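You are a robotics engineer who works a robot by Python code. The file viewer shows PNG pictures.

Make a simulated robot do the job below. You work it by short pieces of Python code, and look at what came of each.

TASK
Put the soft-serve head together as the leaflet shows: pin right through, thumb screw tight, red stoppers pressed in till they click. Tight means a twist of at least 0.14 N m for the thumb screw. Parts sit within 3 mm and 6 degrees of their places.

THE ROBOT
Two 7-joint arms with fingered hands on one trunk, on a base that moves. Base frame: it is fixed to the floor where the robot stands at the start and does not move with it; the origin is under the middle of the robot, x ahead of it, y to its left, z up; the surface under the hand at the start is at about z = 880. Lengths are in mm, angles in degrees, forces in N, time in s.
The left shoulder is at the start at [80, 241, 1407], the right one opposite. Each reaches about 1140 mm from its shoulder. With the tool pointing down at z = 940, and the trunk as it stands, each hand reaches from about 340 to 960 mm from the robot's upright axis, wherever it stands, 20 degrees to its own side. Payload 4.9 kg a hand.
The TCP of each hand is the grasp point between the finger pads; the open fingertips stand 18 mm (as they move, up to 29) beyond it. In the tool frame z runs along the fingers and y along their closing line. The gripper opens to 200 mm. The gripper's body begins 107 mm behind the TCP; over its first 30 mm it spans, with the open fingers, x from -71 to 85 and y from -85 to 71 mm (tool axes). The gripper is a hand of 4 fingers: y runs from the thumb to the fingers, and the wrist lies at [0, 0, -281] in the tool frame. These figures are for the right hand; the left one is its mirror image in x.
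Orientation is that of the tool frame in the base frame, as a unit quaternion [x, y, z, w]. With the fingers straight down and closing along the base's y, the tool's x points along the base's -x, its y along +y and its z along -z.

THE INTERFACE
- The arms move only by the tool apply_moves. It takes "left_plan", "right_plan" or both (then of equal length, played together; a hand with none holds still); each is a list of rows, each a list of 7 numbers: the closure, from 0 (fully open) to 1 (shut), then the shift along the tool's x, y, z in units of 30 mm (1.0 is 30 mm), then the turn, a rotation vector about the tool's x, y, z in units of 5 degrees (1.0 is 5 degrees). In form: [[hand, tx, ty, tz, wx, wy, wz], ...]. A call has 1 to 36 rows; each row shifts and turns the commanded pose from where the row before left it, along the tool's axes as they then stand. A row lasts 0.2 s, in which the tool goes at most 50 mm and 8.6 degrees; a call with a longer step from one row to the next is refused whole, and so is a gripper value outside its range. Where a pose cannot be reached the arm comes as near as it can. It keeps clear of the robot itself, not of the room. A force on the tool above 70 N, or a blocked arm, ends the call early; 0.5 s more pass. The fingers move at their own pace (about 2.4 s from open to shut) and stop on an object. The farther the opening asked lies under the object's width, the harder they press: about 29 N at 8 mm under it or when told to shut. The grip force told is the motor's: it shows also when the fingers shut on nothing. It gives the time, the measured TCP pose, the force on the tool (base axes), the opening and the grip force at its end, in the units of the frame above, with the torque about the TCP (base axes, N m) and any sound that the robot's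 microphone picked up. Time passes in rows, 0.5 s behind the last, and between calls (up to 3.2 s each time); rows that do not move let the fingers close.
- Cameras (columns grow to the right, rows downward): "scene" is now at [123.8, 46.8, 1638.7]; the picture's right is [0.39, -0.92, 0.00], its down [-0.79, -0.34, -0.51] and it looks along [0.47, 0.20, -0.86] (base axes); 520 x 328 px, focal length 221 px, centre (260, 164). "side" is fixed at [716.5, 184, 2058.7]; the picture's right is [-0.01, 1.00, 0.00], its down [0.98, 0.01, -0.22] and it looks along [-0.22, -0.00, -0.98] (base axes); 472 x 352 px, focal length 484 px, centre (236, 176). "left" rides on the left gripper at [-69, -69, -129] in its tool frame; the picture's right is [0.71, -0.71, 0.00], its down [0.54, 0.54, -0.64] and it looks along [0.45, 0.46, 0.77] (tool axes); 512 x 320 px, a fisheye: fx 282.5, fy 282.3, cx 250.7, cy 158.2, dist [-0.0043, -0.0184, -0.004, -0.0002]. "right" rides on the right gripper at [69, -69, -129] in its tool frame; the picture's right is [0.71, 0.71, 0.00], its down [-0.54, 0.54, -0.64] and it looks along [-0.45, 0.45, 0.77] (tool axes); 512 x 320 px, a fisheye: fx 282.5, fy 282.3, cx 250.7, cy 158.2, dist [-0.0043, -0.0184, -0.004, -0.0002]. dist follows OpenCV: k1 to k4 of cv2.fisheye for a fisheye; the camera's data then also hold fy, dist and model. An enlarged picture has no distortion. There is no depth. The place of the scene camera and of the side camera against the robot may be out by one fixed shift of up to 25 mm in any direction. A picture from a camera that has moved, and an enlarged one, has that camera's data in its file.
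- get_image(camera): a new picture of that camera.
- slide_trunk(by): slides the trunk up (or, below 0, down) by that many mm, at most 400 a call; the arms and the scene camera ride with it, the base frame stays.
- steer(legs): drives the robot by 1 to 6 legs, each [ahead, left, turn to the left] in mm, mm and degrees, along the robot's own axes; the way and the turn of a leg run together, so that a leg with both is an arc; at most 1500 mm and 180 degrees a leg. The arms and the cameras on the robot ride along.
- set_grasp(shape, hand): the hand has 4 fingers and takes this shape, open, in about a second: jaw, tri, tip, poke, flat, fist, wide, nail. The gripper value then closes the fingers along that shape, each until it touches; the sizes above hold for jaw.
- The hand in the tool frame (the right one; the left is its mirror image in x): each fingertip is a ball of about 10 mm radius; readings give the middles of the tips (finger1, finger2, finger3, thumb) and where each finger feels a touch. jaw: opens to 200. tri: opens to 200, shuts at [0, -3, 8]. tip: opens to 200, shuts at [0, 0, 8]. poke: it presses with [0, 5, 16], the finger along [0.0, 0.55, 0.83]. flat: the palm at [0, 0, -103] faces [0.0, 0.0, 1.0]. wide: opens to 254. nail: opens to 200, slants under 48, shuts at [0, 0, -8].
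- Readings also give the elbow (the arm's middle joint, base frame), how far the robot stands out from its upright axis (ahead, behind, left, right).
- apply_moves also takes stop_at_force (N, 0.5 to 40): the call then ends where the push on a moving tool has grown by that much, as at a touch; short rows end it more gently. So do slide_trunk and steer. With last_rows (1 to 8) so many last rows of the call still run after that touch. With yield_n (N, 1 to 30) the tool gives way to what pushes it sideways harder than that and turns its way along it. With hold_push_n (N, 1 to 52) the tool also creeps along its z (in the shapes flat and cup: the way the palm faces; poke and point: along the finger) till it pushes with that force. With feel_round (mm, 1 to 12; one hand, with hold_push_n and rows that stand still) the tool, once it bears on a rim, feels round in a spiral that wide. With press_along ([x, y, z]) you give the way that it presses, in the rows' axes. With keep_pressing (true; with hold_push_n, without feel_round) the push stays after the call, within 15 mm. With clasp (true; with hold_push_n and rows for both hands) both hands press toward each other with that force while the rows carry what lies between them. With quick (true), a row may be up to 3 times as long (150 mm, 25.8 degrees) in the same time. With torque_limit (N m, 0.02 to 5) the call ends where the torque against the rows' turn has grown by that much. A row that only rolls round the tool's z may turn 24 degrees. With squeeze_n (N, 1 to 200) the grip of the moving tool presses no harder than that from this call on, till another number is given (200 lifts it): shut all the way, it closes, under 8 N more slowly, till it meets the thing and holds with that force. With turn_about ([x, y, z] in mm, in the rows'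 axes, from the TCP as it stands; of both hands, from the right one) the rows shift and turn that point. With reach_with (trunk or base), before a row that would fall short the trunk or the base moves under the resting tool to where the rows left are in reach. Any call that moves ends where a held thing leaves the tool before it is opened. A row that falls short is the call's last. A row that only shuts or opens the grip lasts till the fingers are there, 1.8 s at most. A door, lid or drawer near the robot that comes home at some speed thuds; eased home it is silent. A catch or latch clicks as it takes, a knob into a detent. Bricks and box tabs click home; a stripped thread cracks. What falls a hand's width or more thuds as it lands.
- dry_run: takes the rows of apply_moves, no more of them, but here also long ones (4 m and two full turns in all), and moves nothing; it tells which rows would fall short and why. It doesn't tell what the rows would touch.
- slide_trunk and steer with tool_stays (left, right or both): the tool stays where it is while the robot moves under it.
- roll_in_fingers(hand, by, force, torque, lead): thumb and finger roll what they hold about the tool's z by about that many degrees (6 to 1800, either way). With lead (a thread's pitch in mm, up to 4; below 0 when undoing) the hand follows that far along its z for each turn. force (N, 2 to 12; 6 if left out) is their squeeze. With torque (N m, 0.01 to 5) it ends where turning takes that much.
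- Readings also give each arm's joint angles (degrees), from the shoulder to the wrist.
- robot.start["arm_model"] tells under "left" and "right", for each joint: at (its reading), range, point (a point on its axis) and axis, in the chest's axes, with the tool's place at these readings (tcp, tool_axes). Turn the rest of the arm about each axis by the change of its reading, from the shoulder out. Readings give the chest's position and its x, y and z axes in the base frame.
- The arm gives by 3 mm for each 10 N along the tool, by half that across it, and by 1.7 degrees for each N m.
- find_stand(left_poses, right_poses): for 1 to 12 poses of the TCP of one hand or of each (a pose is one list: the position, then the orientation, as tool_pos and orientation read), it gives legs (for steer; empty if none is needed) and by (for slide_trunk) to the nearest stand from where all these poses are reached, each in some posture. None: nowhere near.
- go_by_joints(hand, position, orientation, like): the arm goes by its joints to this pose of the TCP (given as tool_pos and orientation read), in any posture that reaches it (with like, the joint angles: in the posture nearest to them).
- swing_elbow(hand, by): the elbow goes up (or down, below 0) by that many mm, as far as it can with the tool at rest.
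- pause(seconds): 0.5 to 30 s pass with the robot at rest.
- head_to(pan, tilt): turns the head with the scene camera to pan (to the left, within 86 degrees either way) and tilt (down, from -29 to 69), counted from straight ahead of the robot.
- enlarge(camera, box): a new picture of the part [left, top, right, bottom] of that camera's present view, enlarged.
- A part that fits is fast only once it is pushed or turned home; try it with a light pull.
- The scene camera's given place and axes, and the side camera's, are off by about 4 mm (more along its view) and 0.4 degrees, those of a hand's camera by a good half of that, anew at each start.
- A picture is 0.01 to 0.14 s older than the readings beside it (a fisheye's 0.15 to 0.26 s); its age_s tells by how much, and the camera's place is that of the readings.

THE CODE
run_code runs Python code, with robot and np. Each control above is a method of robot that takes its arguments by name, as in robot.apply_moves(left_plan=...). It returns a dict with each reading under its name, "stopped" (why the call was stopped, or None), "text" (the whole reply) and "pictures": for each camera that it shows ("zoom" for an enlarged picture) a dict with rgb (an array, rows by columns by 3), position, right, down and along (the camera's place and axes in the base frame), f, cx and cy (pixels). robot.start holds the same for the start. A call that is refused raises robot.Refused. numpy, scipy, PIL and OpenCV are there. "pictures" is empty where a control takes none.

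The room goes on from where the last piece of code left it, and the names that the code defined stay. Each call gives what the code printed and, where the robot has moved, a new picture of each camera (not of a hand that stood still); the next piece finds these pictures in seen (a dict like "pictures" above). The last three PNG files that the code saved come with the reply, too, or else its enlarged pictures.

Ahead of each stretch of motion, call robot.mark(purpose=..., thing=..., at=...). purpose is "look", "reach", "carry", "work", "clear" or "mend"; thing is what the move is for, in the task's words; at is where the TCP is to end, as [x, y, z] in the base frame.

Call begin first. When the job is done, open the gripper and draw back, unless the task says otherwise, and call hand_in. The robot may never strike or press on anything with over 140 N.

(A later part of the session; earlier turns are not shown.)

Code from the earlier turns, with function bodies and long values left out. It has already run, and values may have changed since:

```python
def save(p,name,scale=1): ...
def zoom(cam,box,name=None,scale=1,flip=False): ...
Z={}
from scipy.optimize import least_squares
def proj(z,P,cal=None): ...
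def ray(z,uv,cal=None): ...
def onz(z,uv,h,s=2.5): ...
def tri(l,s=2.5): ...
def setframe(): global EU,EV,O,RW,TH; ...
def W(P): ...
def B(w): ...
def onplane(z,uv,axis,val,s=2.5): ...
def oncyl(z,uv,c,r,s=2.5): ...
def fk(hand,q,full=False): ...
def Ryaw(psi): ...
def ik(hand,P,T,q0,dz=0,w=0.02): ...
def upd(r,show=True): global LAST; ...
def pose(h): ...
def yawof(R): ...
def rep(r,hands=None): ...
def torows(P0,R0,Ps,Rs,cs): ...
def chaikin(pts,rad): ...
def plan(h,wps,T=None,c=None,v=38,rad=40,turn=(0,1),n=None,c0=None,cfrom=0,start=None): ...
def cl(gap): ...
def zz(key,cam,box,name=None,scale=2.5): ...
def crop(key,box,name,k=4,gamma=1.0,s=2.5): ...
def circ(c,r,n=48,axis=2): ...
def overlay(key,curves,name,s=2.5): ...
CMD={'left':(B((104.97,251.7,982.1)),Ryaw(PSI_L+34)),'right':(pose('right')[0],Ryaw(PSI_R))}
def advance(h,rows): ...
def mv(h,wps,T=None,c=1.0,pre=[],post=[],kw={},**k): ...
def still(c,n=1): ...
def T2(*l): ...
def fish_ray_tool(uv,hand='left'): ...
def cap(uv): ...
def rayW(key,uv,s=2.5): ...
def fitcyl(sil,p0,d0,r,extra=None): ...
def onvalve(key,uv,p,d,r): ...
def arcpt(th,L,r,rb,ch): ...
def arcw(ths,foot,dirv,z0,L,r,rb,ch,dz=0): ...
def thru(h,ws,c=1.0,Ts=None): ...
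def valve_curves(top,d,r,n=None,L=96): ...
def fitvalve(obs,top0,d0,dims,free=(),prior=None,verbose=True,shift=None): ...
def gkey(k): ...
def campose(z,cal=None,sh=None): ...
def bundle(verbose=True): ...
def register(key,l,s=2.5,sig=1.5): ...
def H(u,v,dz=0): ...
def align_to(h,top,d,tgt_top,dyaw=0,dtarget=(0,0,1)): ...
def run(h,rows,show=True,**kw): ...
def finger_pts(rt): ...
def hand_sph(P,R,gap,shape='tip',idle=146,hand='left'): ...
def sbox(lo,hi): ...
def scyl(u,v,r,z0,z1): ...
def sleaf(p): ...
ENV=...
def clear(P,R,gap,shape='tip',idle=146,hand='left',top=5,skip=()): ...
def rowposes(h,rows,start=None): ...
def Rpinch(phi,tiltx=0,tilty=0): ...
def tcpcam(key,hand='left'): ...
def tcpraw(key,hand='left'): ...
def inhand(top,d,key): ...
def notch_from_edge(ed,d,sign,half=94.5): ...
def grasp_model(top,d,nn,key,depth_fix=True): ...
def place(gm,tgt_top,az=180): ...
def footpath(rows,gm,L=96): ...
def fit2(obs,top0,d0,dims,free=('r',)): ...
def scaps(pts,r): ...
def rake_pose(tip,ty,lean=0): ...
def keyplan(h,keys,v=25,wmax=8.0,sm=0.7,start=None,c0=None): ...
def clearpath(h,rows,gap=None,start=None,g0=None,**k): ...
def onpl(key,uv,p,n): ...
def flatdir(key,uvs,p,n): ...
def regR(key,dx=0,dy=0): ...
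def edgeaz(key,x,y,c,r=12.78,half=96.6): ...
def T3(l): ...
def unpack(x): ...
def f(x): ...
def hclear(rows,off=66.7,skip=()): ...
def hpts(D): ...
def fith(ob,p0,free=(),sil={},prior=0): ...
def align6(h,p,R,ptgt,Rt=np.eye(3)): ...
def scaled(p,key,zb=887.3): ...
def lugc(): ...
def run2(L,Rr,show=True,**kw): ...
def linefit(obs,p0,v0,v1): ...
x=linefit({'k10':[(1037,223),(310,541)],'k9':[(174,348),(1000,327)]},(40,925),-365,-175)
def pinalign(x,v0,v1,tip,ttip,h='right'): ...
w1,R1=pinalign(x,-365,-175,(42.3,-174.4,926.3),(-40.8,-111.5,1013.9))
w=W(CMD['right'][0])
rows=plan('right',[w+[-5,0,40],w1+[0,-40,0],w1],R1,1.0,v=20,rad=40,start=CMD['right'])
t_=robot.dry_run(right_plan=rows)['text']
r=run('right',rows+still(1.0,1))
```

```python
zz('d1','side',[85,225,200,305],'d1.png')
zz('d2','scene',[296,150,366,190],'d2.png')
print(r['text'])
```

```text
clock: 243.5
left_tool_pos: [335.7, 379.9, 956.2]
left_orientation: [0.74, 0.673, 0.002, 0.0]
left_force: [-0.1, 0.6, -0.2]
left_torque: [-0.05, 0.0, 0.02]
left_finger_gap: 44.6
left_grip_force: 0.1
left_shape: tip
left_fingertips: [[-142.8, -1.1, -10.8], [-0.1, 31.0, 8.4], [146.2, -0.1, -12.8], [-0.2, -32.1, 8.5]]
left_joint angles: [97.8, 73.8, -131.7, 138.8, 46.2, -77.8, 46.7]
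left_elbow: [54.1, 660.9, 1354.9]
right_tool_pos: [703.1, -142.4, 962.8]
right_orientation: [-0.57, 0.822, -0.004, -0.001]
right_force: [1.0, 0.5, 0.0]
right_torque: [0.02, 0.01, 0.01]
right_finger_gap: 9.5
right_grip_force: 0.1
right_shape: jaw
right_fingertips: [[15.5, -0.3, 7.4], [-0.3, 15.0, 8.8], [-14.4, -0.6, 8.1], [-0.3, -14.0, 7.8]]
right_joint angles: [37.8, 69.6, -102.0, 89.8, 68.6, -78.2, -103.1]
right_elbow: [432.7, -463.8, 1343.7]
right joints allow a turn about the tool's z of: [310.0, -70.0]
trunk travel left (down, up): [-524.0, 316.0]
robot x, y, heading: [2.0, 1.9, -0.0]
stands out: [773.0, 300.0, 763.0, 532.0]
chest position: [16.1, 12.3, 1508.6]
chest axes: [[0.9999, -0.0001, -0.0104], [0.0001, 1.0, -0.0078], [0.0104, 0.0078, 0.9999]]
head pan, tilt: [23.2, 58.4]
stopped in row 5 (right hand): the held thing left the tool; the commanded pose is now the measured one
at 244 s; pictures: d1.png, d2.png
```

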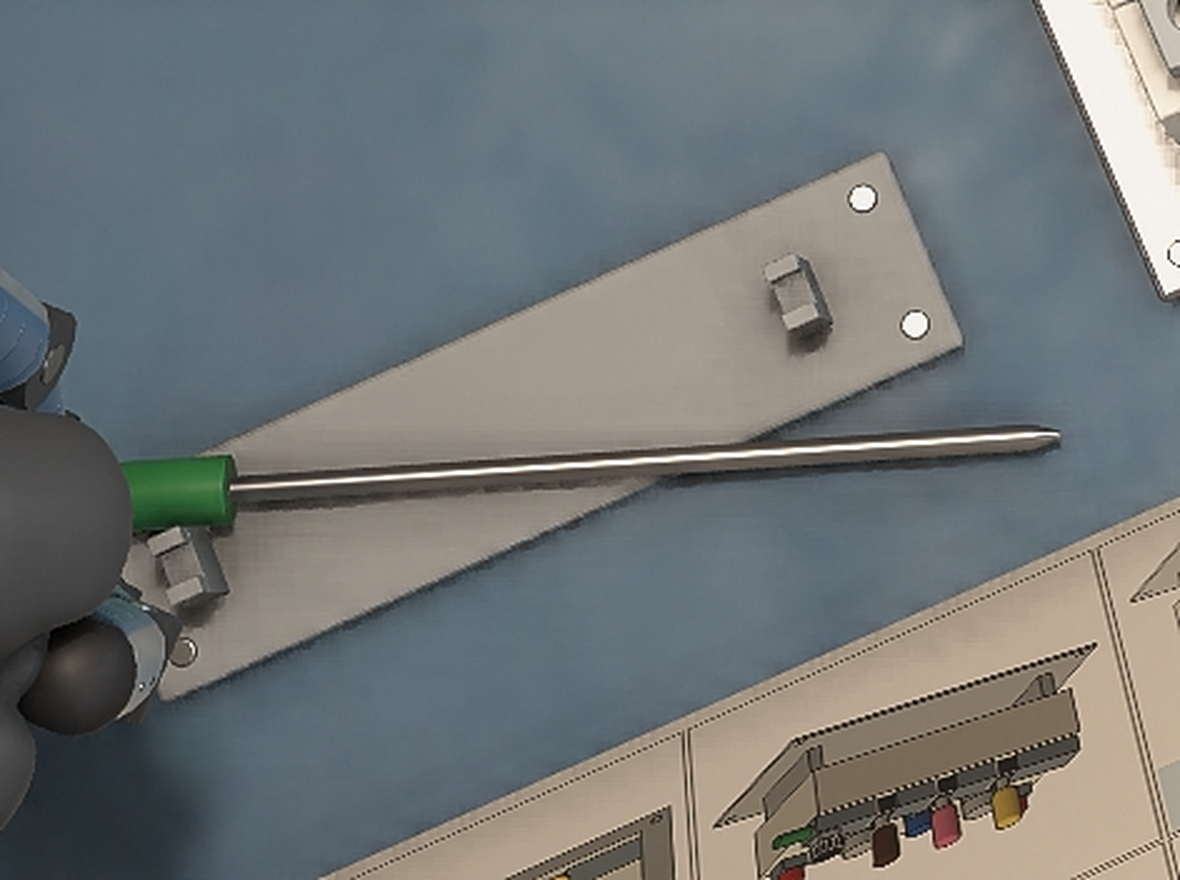

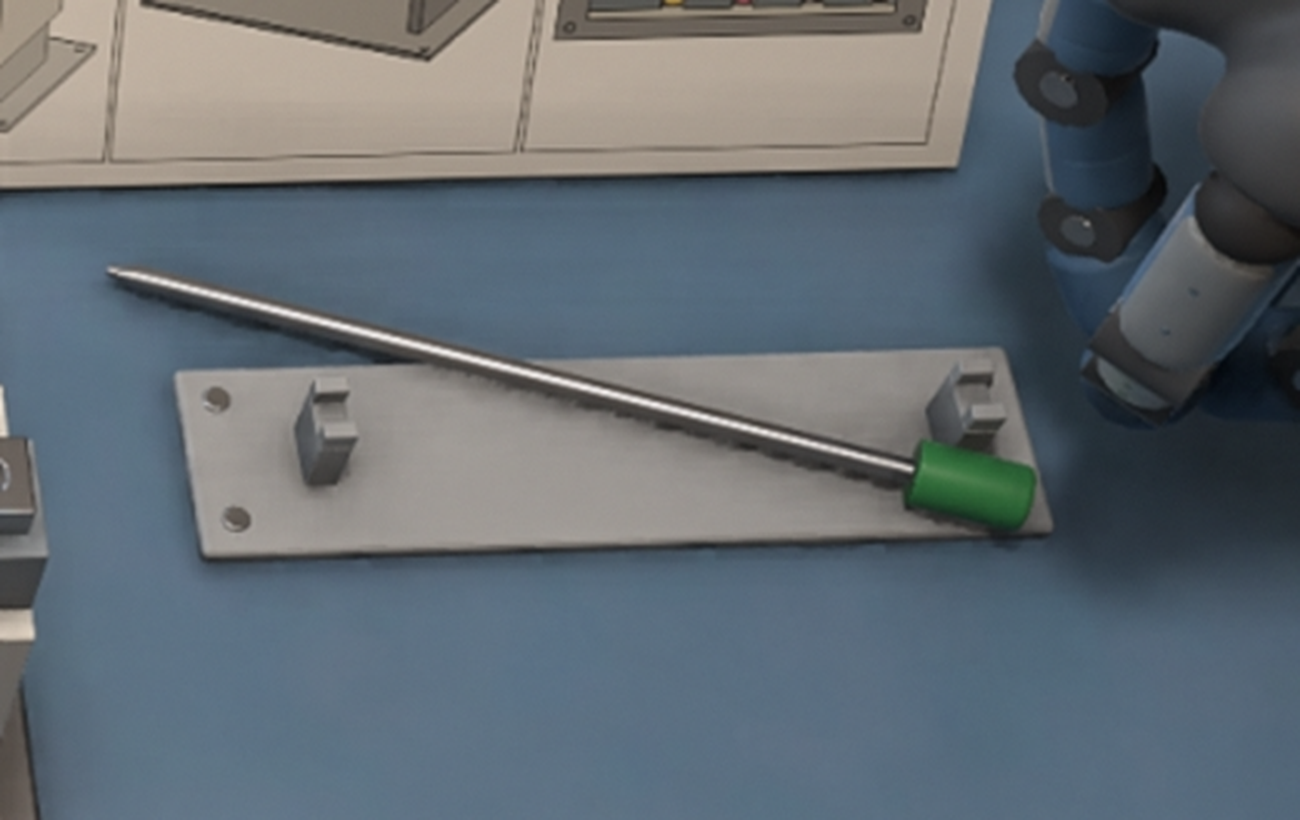

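```python
tipP,e=T3([('d1',(1061,437)),('d2',(107,272))]);print(tipP,e)
kf,e=T3([('d1',(229,489)),('d2',(915,470))]);print(kf,e,np.linalg.norm(tipP-kf))
dP=(tipP-kf)/np.linalg.norm(tipP-kf);print(dP,np.degrees(np.arctan2(dP[1],dP[0])))
for n,l in {'plate tip-rear':[('d1',(962,346)),('d2',(177,374))],'plate tip-front':[('d1',(884,154)),('d2',(203,555))],'plate knob-rear':[('d1',(167,698)),('d2',(1002,350))],
  'cr2 front post':[('d1',(782,267)),('d2',(340,429))],'cr2 rear post':[('d1',(800,318)),('d2',(331,385))],'cr1 front post':[('d1',(167,540)),('d2',(988,410))],'cr1 rear post':[('d1',(186,592)),('d2',(977,366))]}.items(): print(n,*T3(l))
print('leaf foot',[onplane(Z['d2'],uv,2,883) for uv in [(10,190),(955,168)]], onplane(Z['d1'],(1163,298),2,887))
print(clear(*CMD['right'],200,shape='tip',hand='right'))
robot.mark(purpose='mend',thing='pin (pick it off the plate)',at=[float(x) for x in B(kf+dP*76)])
r=robot.set_grasp(shape='nail',hand='right');upd(r);print(r['right_fingertips'])
```

```text
[  93.84 -158.41  885.65] [0.08 0.08]
[  27.5  -336.68  896.63] [0.16 0.16] 190.5282303087391
[ 0.35  0.94 -0.06] 69.58885480596406
plate tip-rear [  65.13 -171.46  885.29] [0.13 0.13]
plate tip-front [  16.48 -170.9   885.35] [0.03 0.03]
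plate knob-rear [  64.38 -369.03  887.03] [0.59 0.59]
cr2 front post [  34.46 -199.97  911.82] [0.21 0.21]
cr2 rear post [  46.76 -200.42  910.54] [0.09 0.09]
cr1 front post [  34.43 -350.    912.09] [0.22 0.22]
cr1 rear post [  46.76 -350.59  910.99] [0.41 0.41]
leaf foot [array([ 119.69, -138.33,  883.  ]), array([ 118.53, -372.58,  883.  ])] [  74.25 -124.11  887.  ]
[(19.2, 'leaf', 3), (60.2, 'table', 0), (79.2, 'pinplate', 0), (89.6, 'cradle1', 0), (118.7, 'cradle2', 3)]
t 245.2 stopped: None
left W [-86.32 252.16 957.3 ] yaw -95.43 zax [0.22 0.07] F [-0.98 -0.21 -0.4 ] T [0.03 0.01 0.  ] gap 44.6 grip 0.1
right W [  29.78 -374.73  963.4 ] yaw 69.48 zax [ 0.1  -0.56] F [ 0.12  0.27 -0.1 ] T [-0.05  0.02  0.  ] gap 190.3 grip 0.0
[[142.4, -0.1, -9.1], [-0.3, 102.7, 12.1], [-137.5, -0.5, -7.3], [-0.2, -101.6, 11.8]]
at 245 s; pictures: scene, right, side
```

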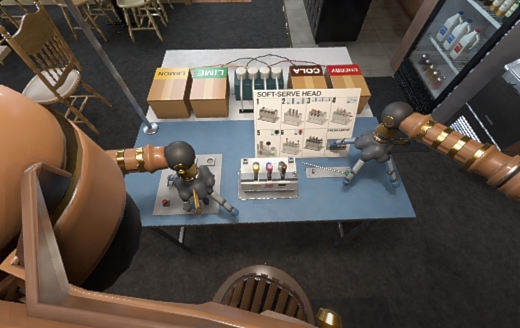

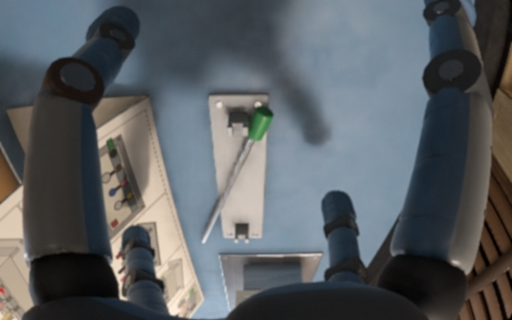

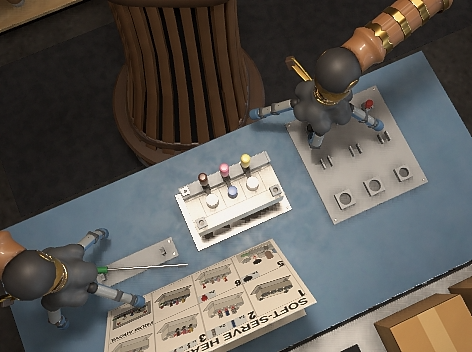

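```python
ENV['cradle1']=sbox((32,-354.5,880),(49,-346,913));ENV['cradle2']=sbox((32,-204.5,880),(49,-196,913));ENV['headbase']=sbox((-80,-124,880),(75,124,888))
pp=kf+dP*76;Rn=Ryaw(TH+69.6)
tgt=(pp[0]+0.5,pp[1]+1,928)
rows=plan('right',[(pp[0]-8,pp[1]-35,962),tgt],Rn,cl(17),n=13,rad=30,turn=(0,0.6),start=CMD['right'])
print(clearpath('right',rows))
print(clear(B((pp[0],pp[1],892)),Rn,17,hand='right'))
r=run('right',rows+still(cl(17),1),squeeze_n=5)
print(r['right_fingertips'])
zz('n3','right',[170,50,330,210],'n3.png')
zz('n4','scene',[296,140,366,190],'n4.png')
```

```text
[(20.3, 'leaf', 3, 0), (21.0, 'pinplate', 0, 12), (26.0, 'table', 0, 12), (42.6, 'cradle2', 0, 12), (47.8, 'cradle1', 2, 12), (49.2, 'head', 3, 12)]
[(-15.0, 'pinplate', 0), (-10.0, 'table', 0), (10.6, 'leaf', 3), (23.4, 'headbase', 3), (24.4, 'cradle1', 2)]
t 248.7 stopped: None
right W [  51.81 -264.65  929.6 ] yaw 94.13 zax [0.32 0.13] F [-0.45  0.21 -0.2 ] T [0.02 0.02 0.01] gap 23.3 grip 0.0
right joints allow a turn about the tool's z of: [320.0, -50.0]
cmd [  54.46 -264.57  928.  ]
[[146.4, 0.1, -13.0], [-1.0, 18.4, -7.9], [-146.5, 0.0, -13.0], [0.0, -23.8, -8.5]]
at 249 s; pictures: scene, right, side, n3.png, n4.png
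```

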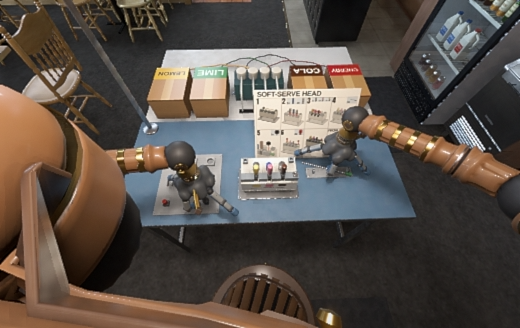

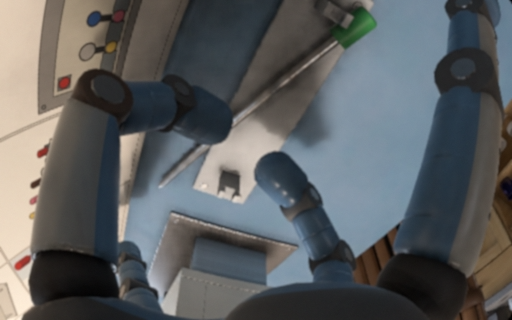

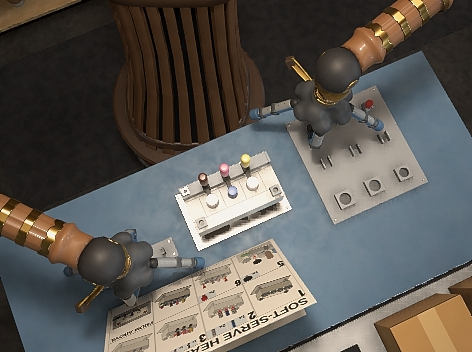

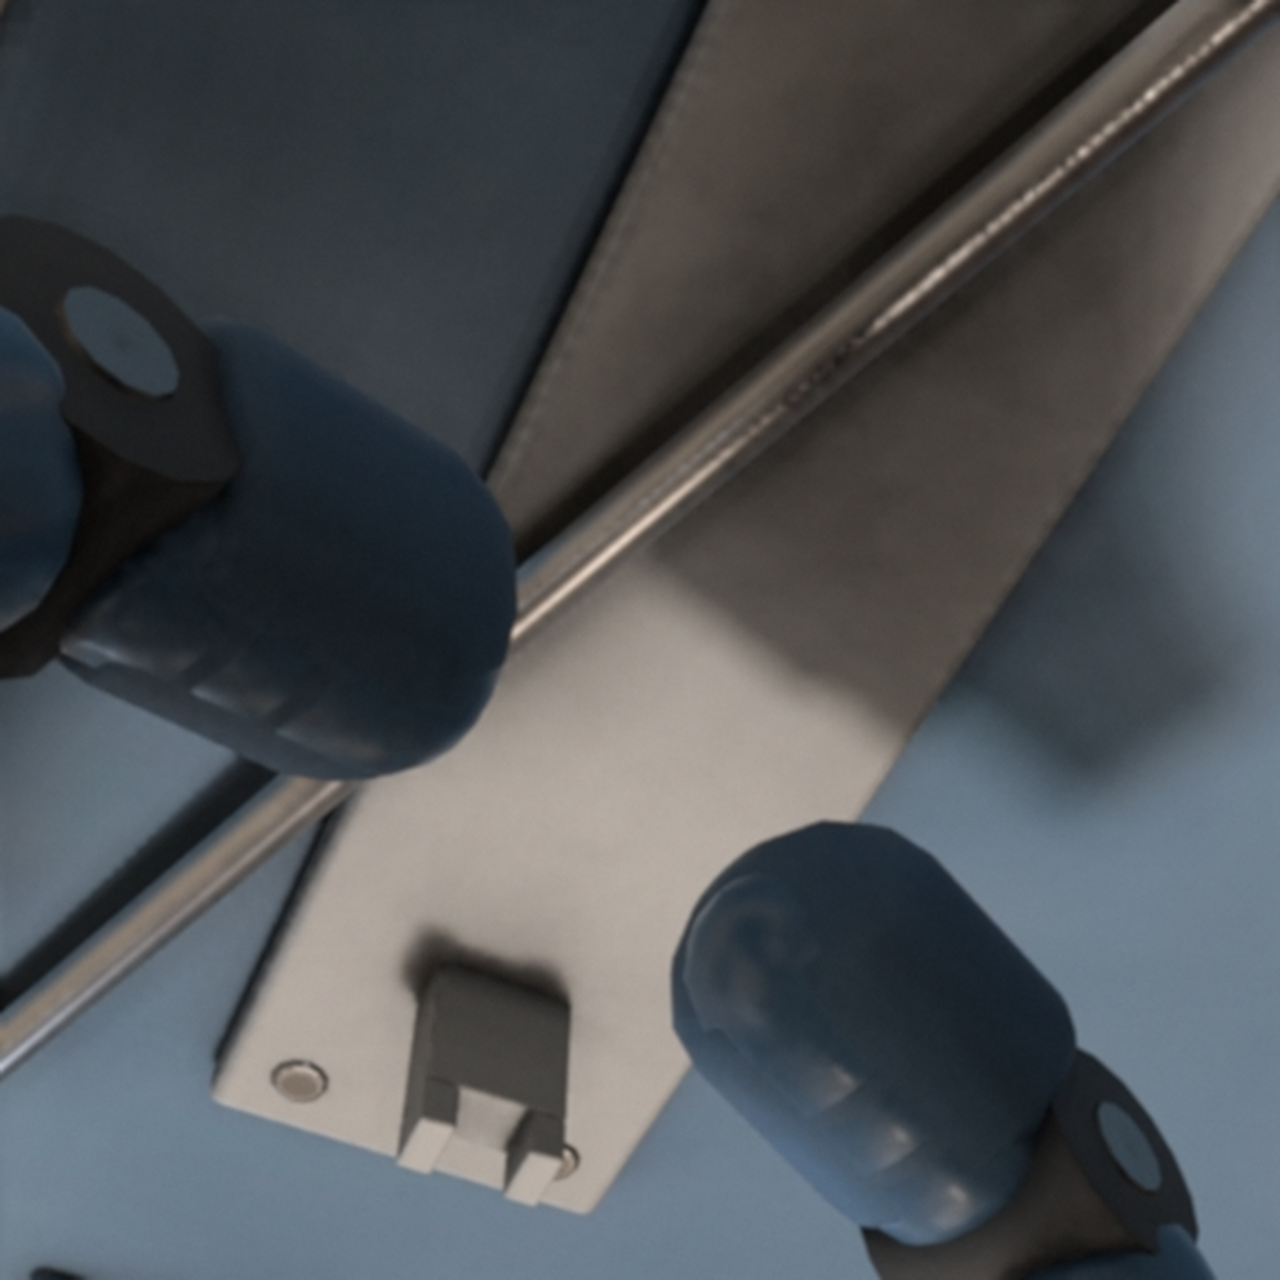

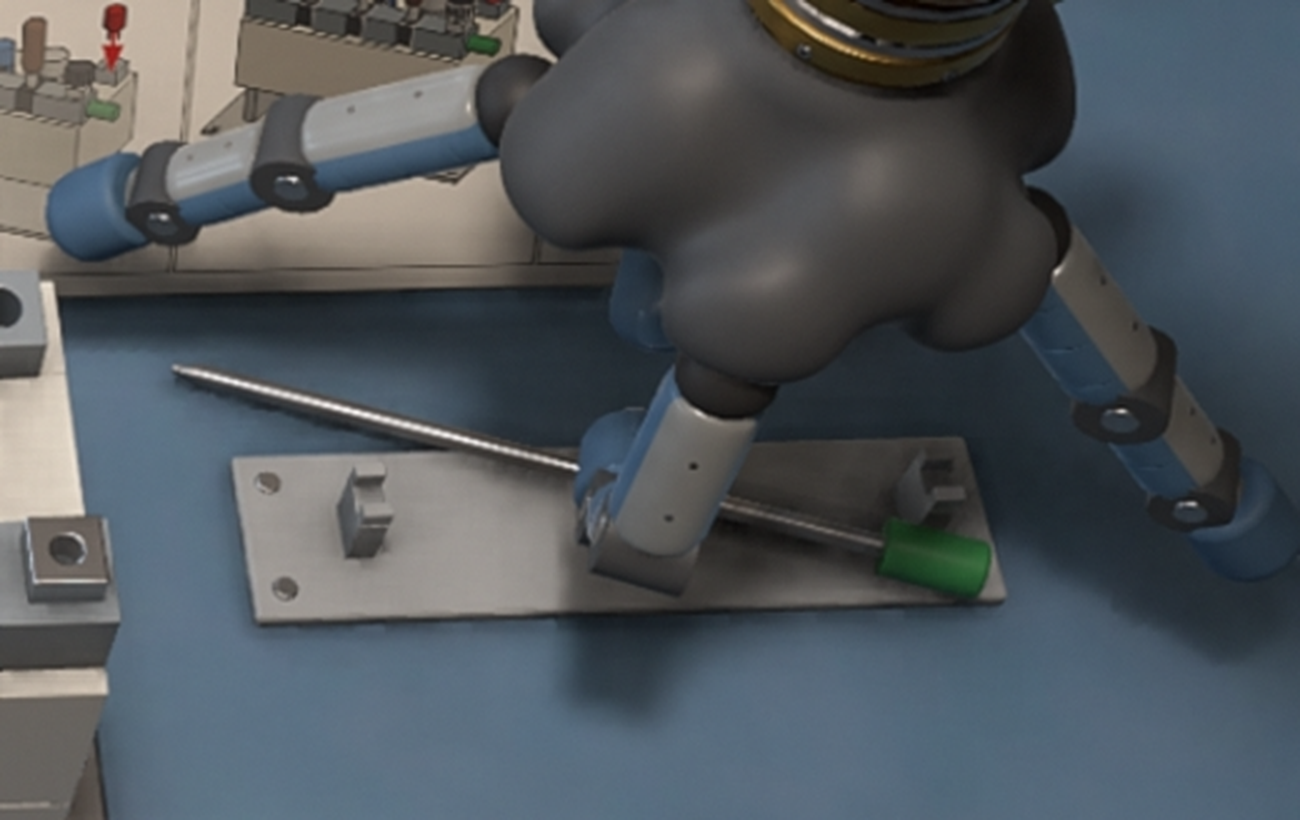

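```python
register('n3',[((65.1,-171.2,886.5),(214,1098)),((16.5,-170.9,886.5),(588,1213)),((34.4,-200.2,911.5),(533,1180)),((46.8,-200.3,911.5),(424,1146)),((56.5,-179.2,888),(299,1082))],sig=3)
q=np.array([onplane(Z['n3'],uv,2,z_) for uv,z_ in [((640,512),892.3),((900,290),894)]]);print(q,[(x-kf)@np.cross(dP,[0,0,1]) for x in q])
tc=tcpcam('n3','right');print(tc,W(pose('right')[0]))
ydir=RW.T@pose('right')[1][:,1]
for nm,t_ in [('cam',tc),('read',W(pose('right')[0]))]:
    m=t_-2.7*ydir;print(nm,(m-kf)@np.cross(dP,[0,0,1]),(m-kf)@dP)
# fingertip balls in the picture
P_,R_=pose('right');cp=campose(Z['n3'])[0]-R_@[69,-69,-129]
overlay('n3',[circ(W(cp+R_@t_),10.5,axis=a_) for t_ in ([-1,18.4,-7.9],[0,-23.8,-8.5]) for a_ in (0,1,2)]+[(np.array([kf,tipP]),'red')],'o.png')
```

```text
n3 shift [-1.13 -0.58 -1.12] maxres 0.32
[[  53.28 -267.82  892.3 ]
 [  42.83 -297.06  894.  ]] [np.float64(0.13845097274579585), np.float64(0.5433412486863888)]
[  52.31 -267.85  928.69] [  51.81 -264.65  929.6 ]
cam 1.9361707123063303 71.18909714657308
read 0.35518800365421344 73.95547912766268
at 249 s; pictures: o.png
```

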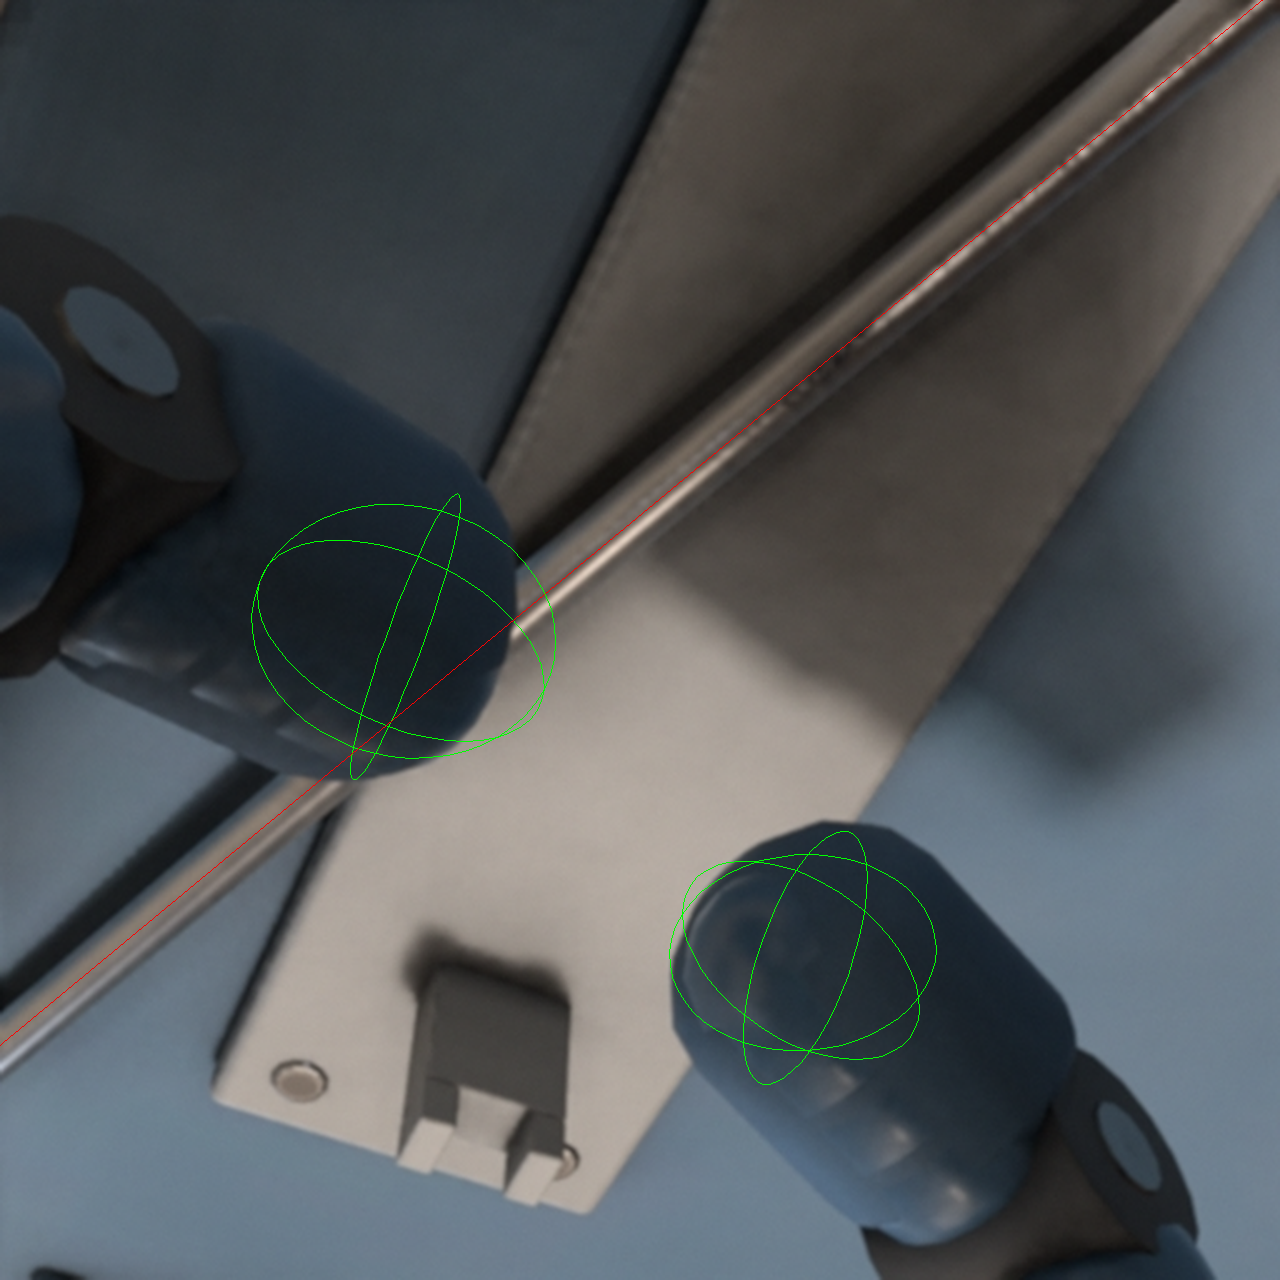

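```python
w=W(CMD['right'][0])+ydir*1.0+dP*2
robot.mark(purpose='mend',thing='pin (pick it off the plate)',at=[float(x) for x in B((w[0],w[1],889))])
r=run('right',plan('right',[(w[0],w[1],897)],None,cl(17),v=10,start=CMD['right']),stop_at_force=4,show=False)
print(r['stopped'])
if not r['stopped']:
    r=run('right',thru('right',[(w[0],w[1],897-1.3*i) for i in range(1,11)],c=cl(17)),stop_at_force=2.5)
print(r['right_fingertips'])
zz('n5','right',[170,50,330,210],'n5.png')
```

```text
None
t 253.2 stopped: stopped in row 10 (right hand): the force on the tool changed by as much as was asked; the commanded pose now lies on the row's line, as far along as the tool got
right W [  52.13 -261.28  888.9 ] yaw 94.13 zax [0.21 0.09] F [ 0.34 -0.7   0.7 ] T [0.04 0.05 0.  ] gap 17.4 grip 0.0
right_touch: [-, [-0.2, 18.5, 0.6], -, -]
right joints allow a turn about the tool's z of: [320.0, -50.0]
stopped in row 10 (right hand): the force on the tool changed by as much as was asked; the commanded pose now lies on the row's line, as far along as the tool got
cmd [  54.22 -262.35  888.9 ]
[[140.5, 0.0, -8.2], [-1.0, 18.4, -7.9], [-145.3, 0.3, -11.8], [0.0, -17.0, -7.7]]
at 253 s; pictures: scene, right, side, n5.png
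```

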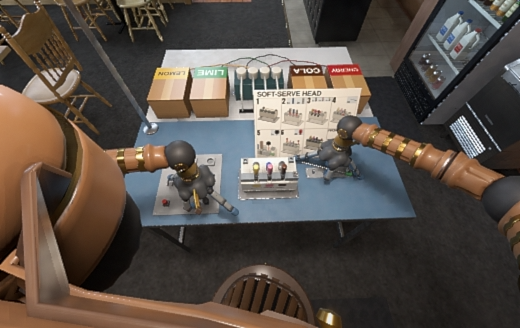

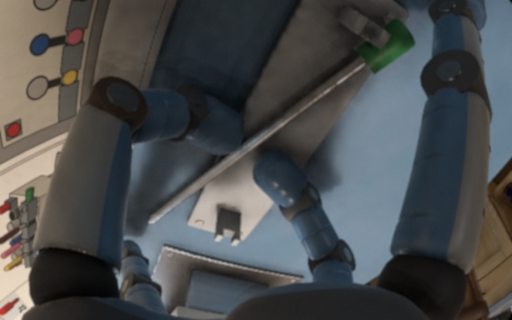

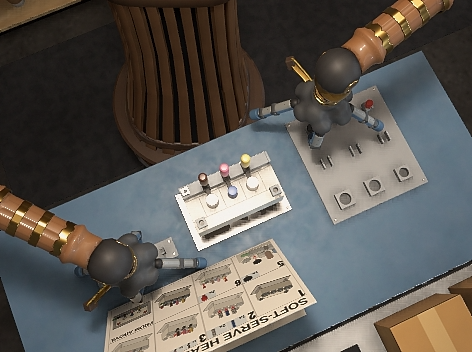

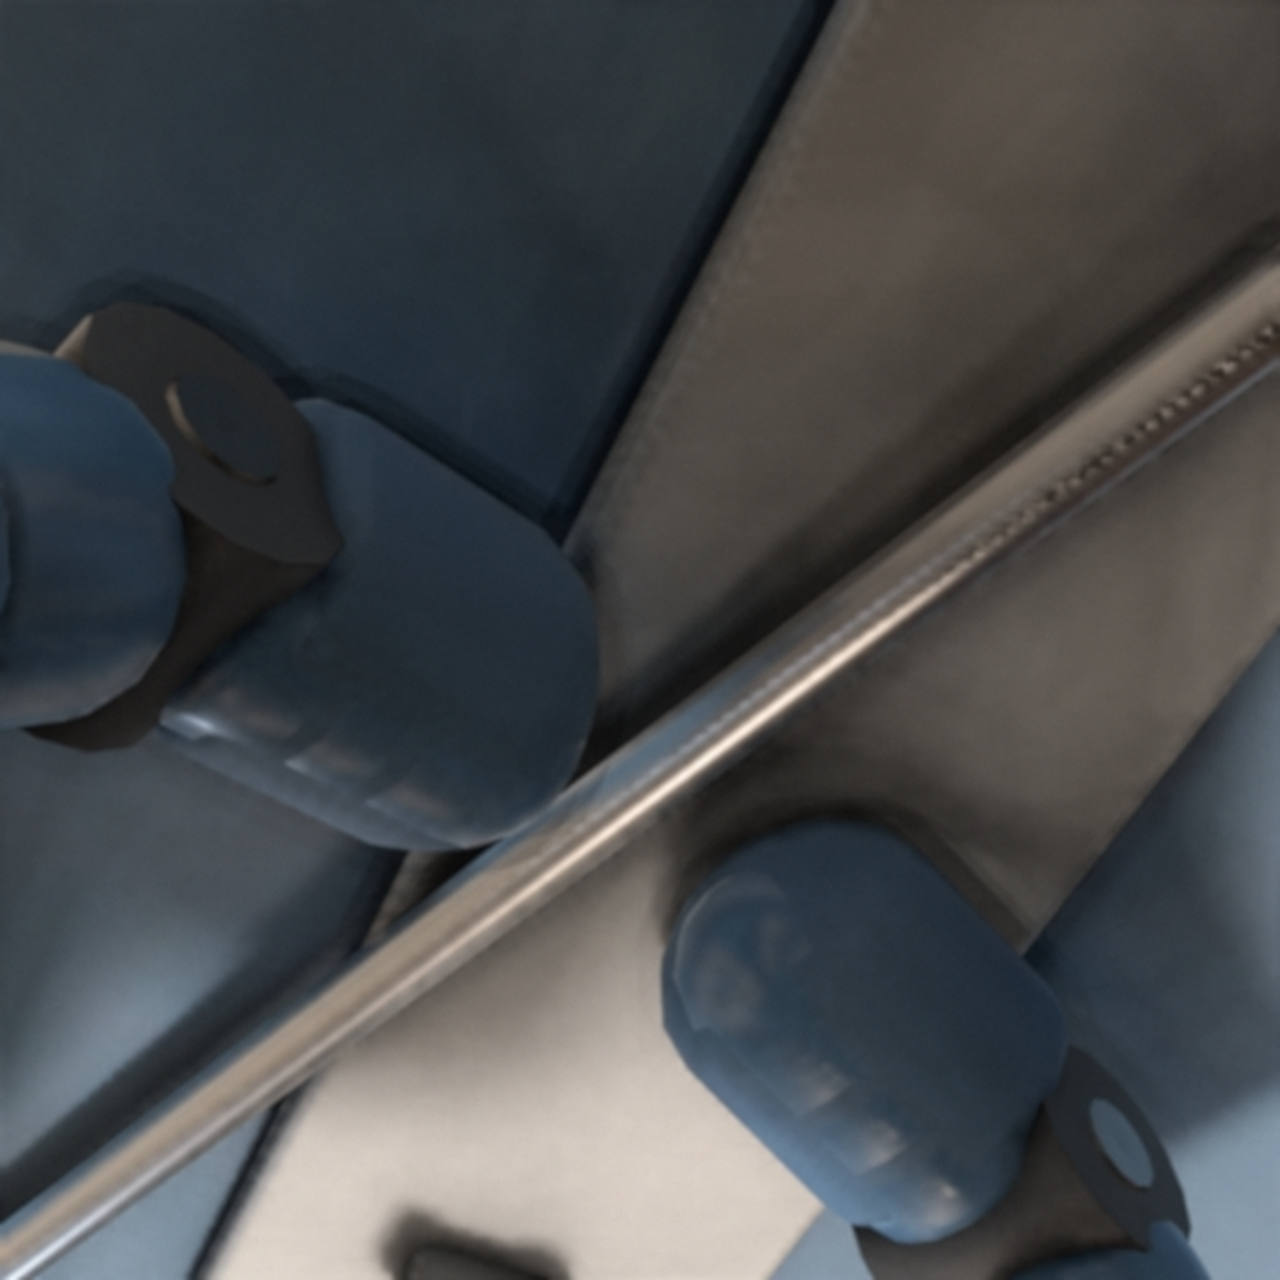

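```python
r=run('right',still(1.0,4),squeeze_n=5,hold_push_n=3)
print(r['right_fingertips'])
zz('n6','right',[170,50,330,210],'n6.png')
zz('n7','scene',[296,140,366,190],'n7.png')
```

```text
t 255.1 stopped: None
right W [  53.43 -263.74  887.7 ] yaw 94.13 zax [0.32 0.13] F [-0.21  0.75  6.  ] T [-0.09 -0.01  0.01] gap 2.4 grip 5.0
left_mean force: [0.27, -0.06, 0.22]
right_mean force: [-0.07, 0.11, 2.34]
right_touch: [[132.7, -0.1, 5.3], [-0.6, 2.3, -5.5], [-130.9, -0.4, 7.7], [0.4, -3.2, -5.4]]
right joints allow a turn about the tool's z of: [320.0, -50.0]
cmd [  53.43 -263.74  887.7 ]
[[131.2, 0.7, -1.8], [0.1, 9.2, -8.9], [-129.8, 0.6, -1.4], [-0.9, -9.3, -8.8]]
at 255 s; pictures: scene, right, side, n6.png, n7.png
```

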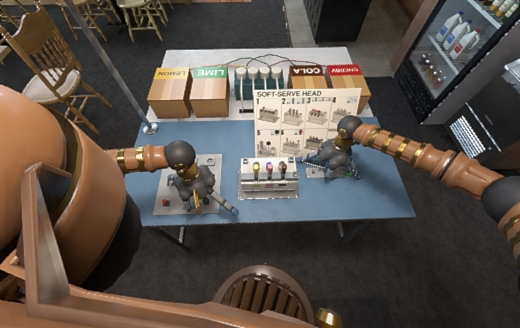

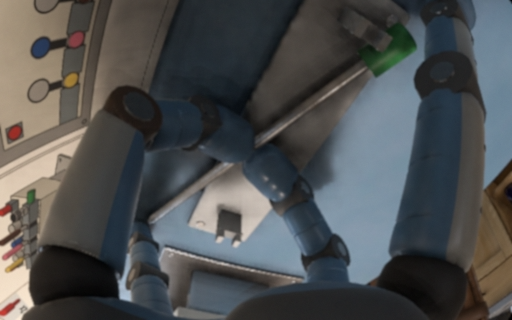

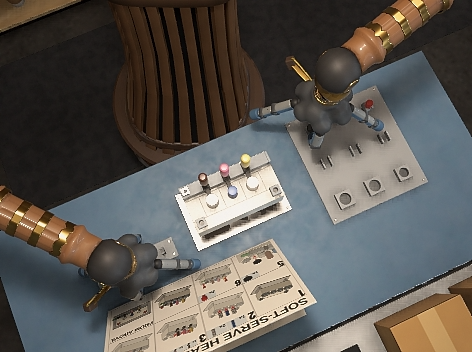

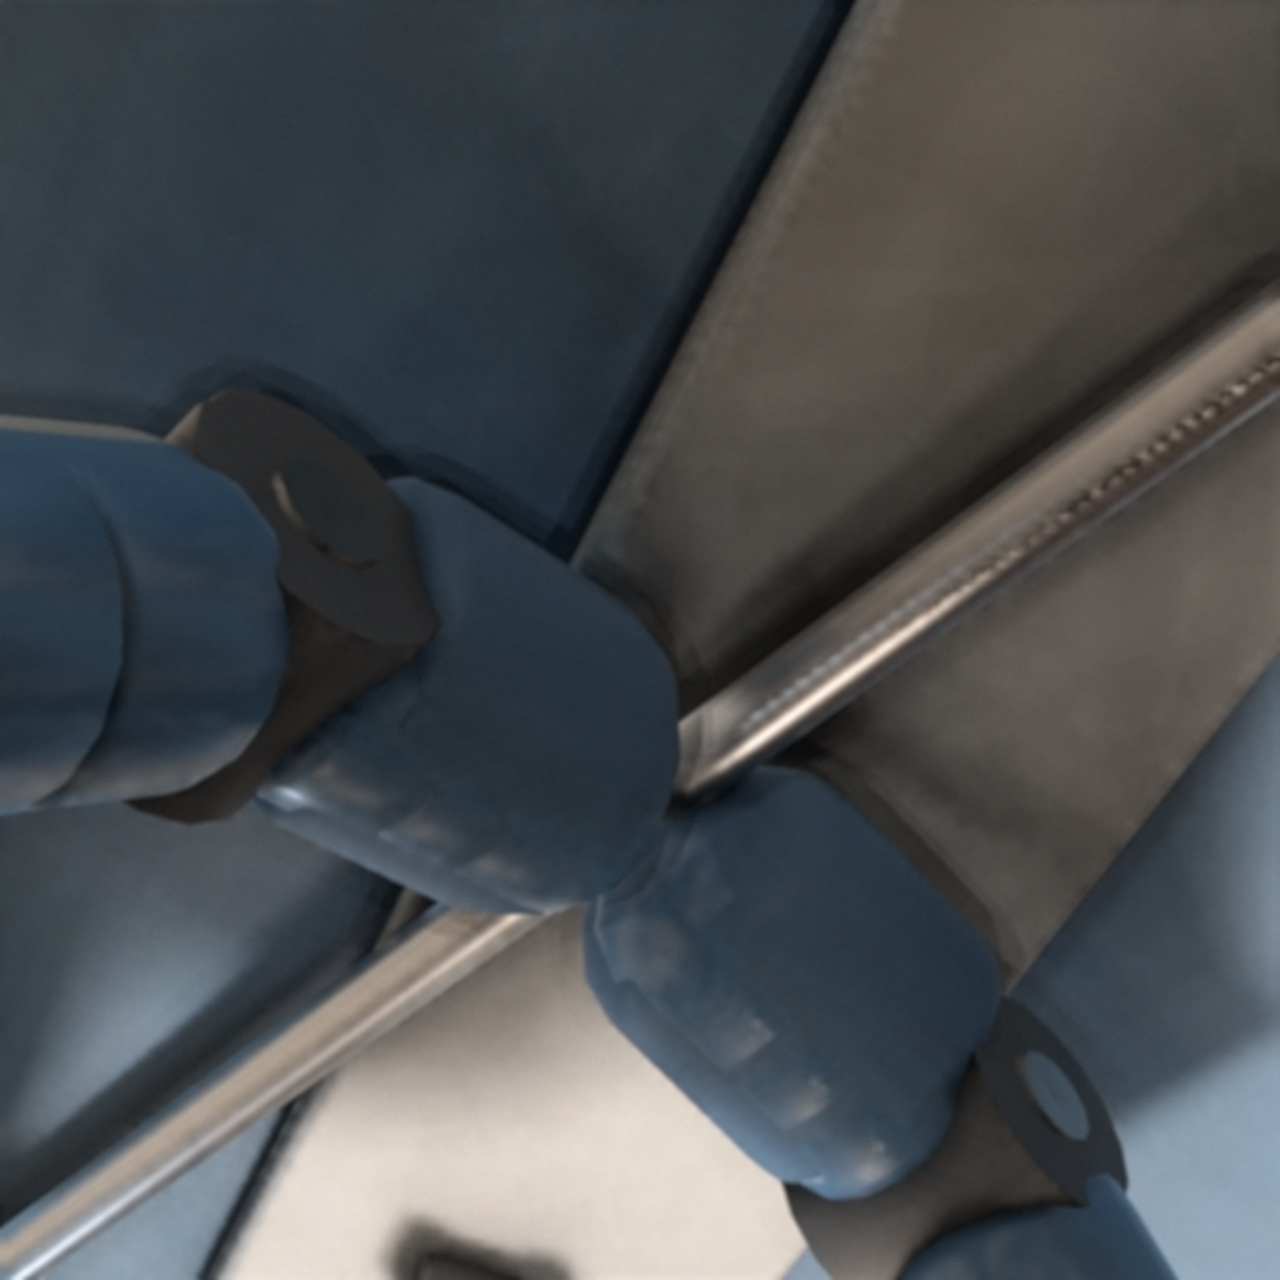

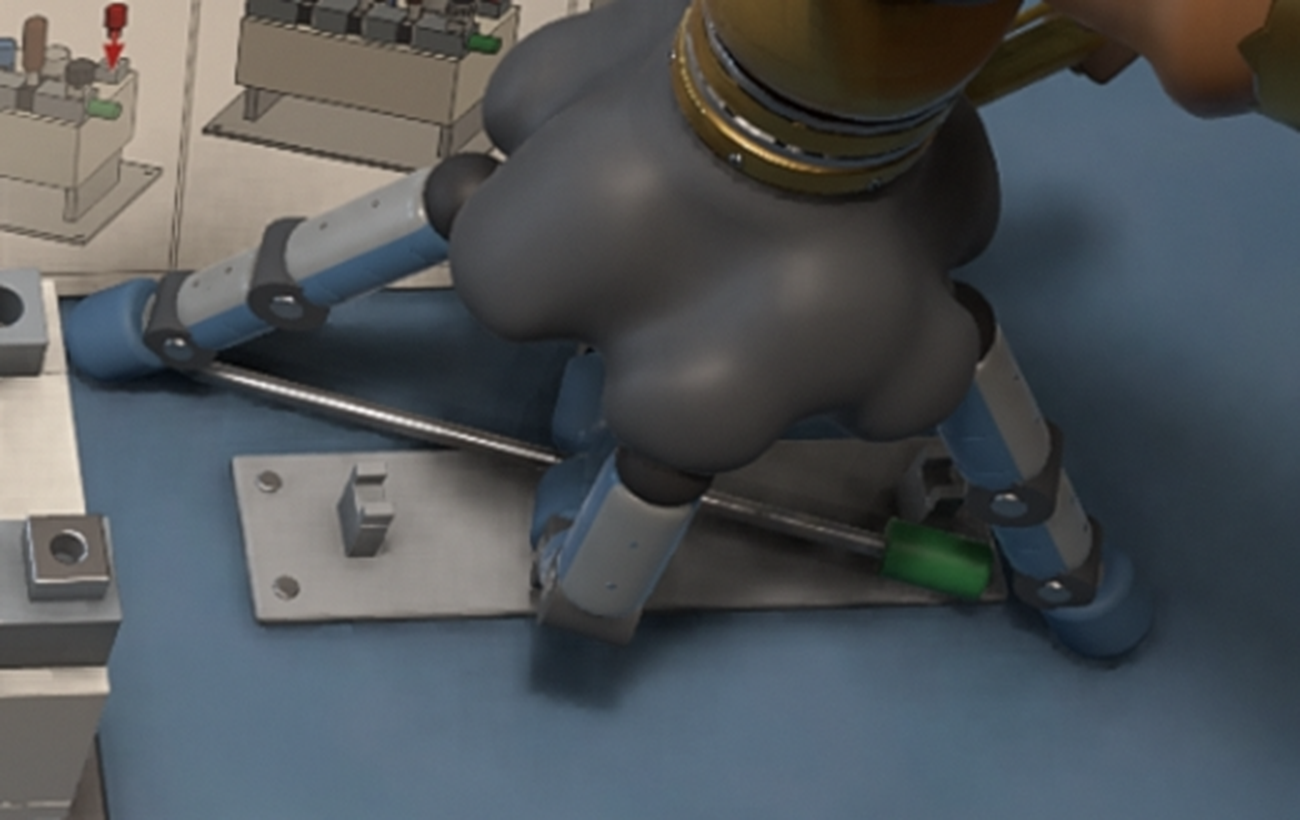

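```python
w=W(CMD['right'][0])
r=run('right',thru('right',[w+[0,0,z_] for z_ in (3,8,13)],c=1.0)+still(1.0,2))
print(r['right_fingertips'])
zz('n8','right',[110,0,430,240],'n8.png')
zz('n9','scene',[296,140,366,190],'n9.png')
```

```text
t 256.1 stopped: None
right W [  53.29 -263.57  898.8 ] yaw 94.13 zax [0.32 0.13] F [-0.01 -0.98 -0.6 ] T [-0.02  0.01  0.01] gap 2.2 grip 5.3
left_mean force: [-0.13, 0.03, -0.07]
right_mean force: [-0.63, 0.0, -0.03]
right_touch: [-, [3.4, 1.0, -1.8], -, [2.4, -2.5, -2.6]]
right joints allow a turn about the tool's z of: [320.0, -50.0]
cmd [  53.43 -263.74  900.7 ]
[[126.7, -0.2, 2.1], [0.1, 9.2, -8.9], [-131.2, -0.3, -0.5], [-0.9, -9.3, -8.8]]
at 256 s; pictures: scene, right, side, n8.png, n9.png
```

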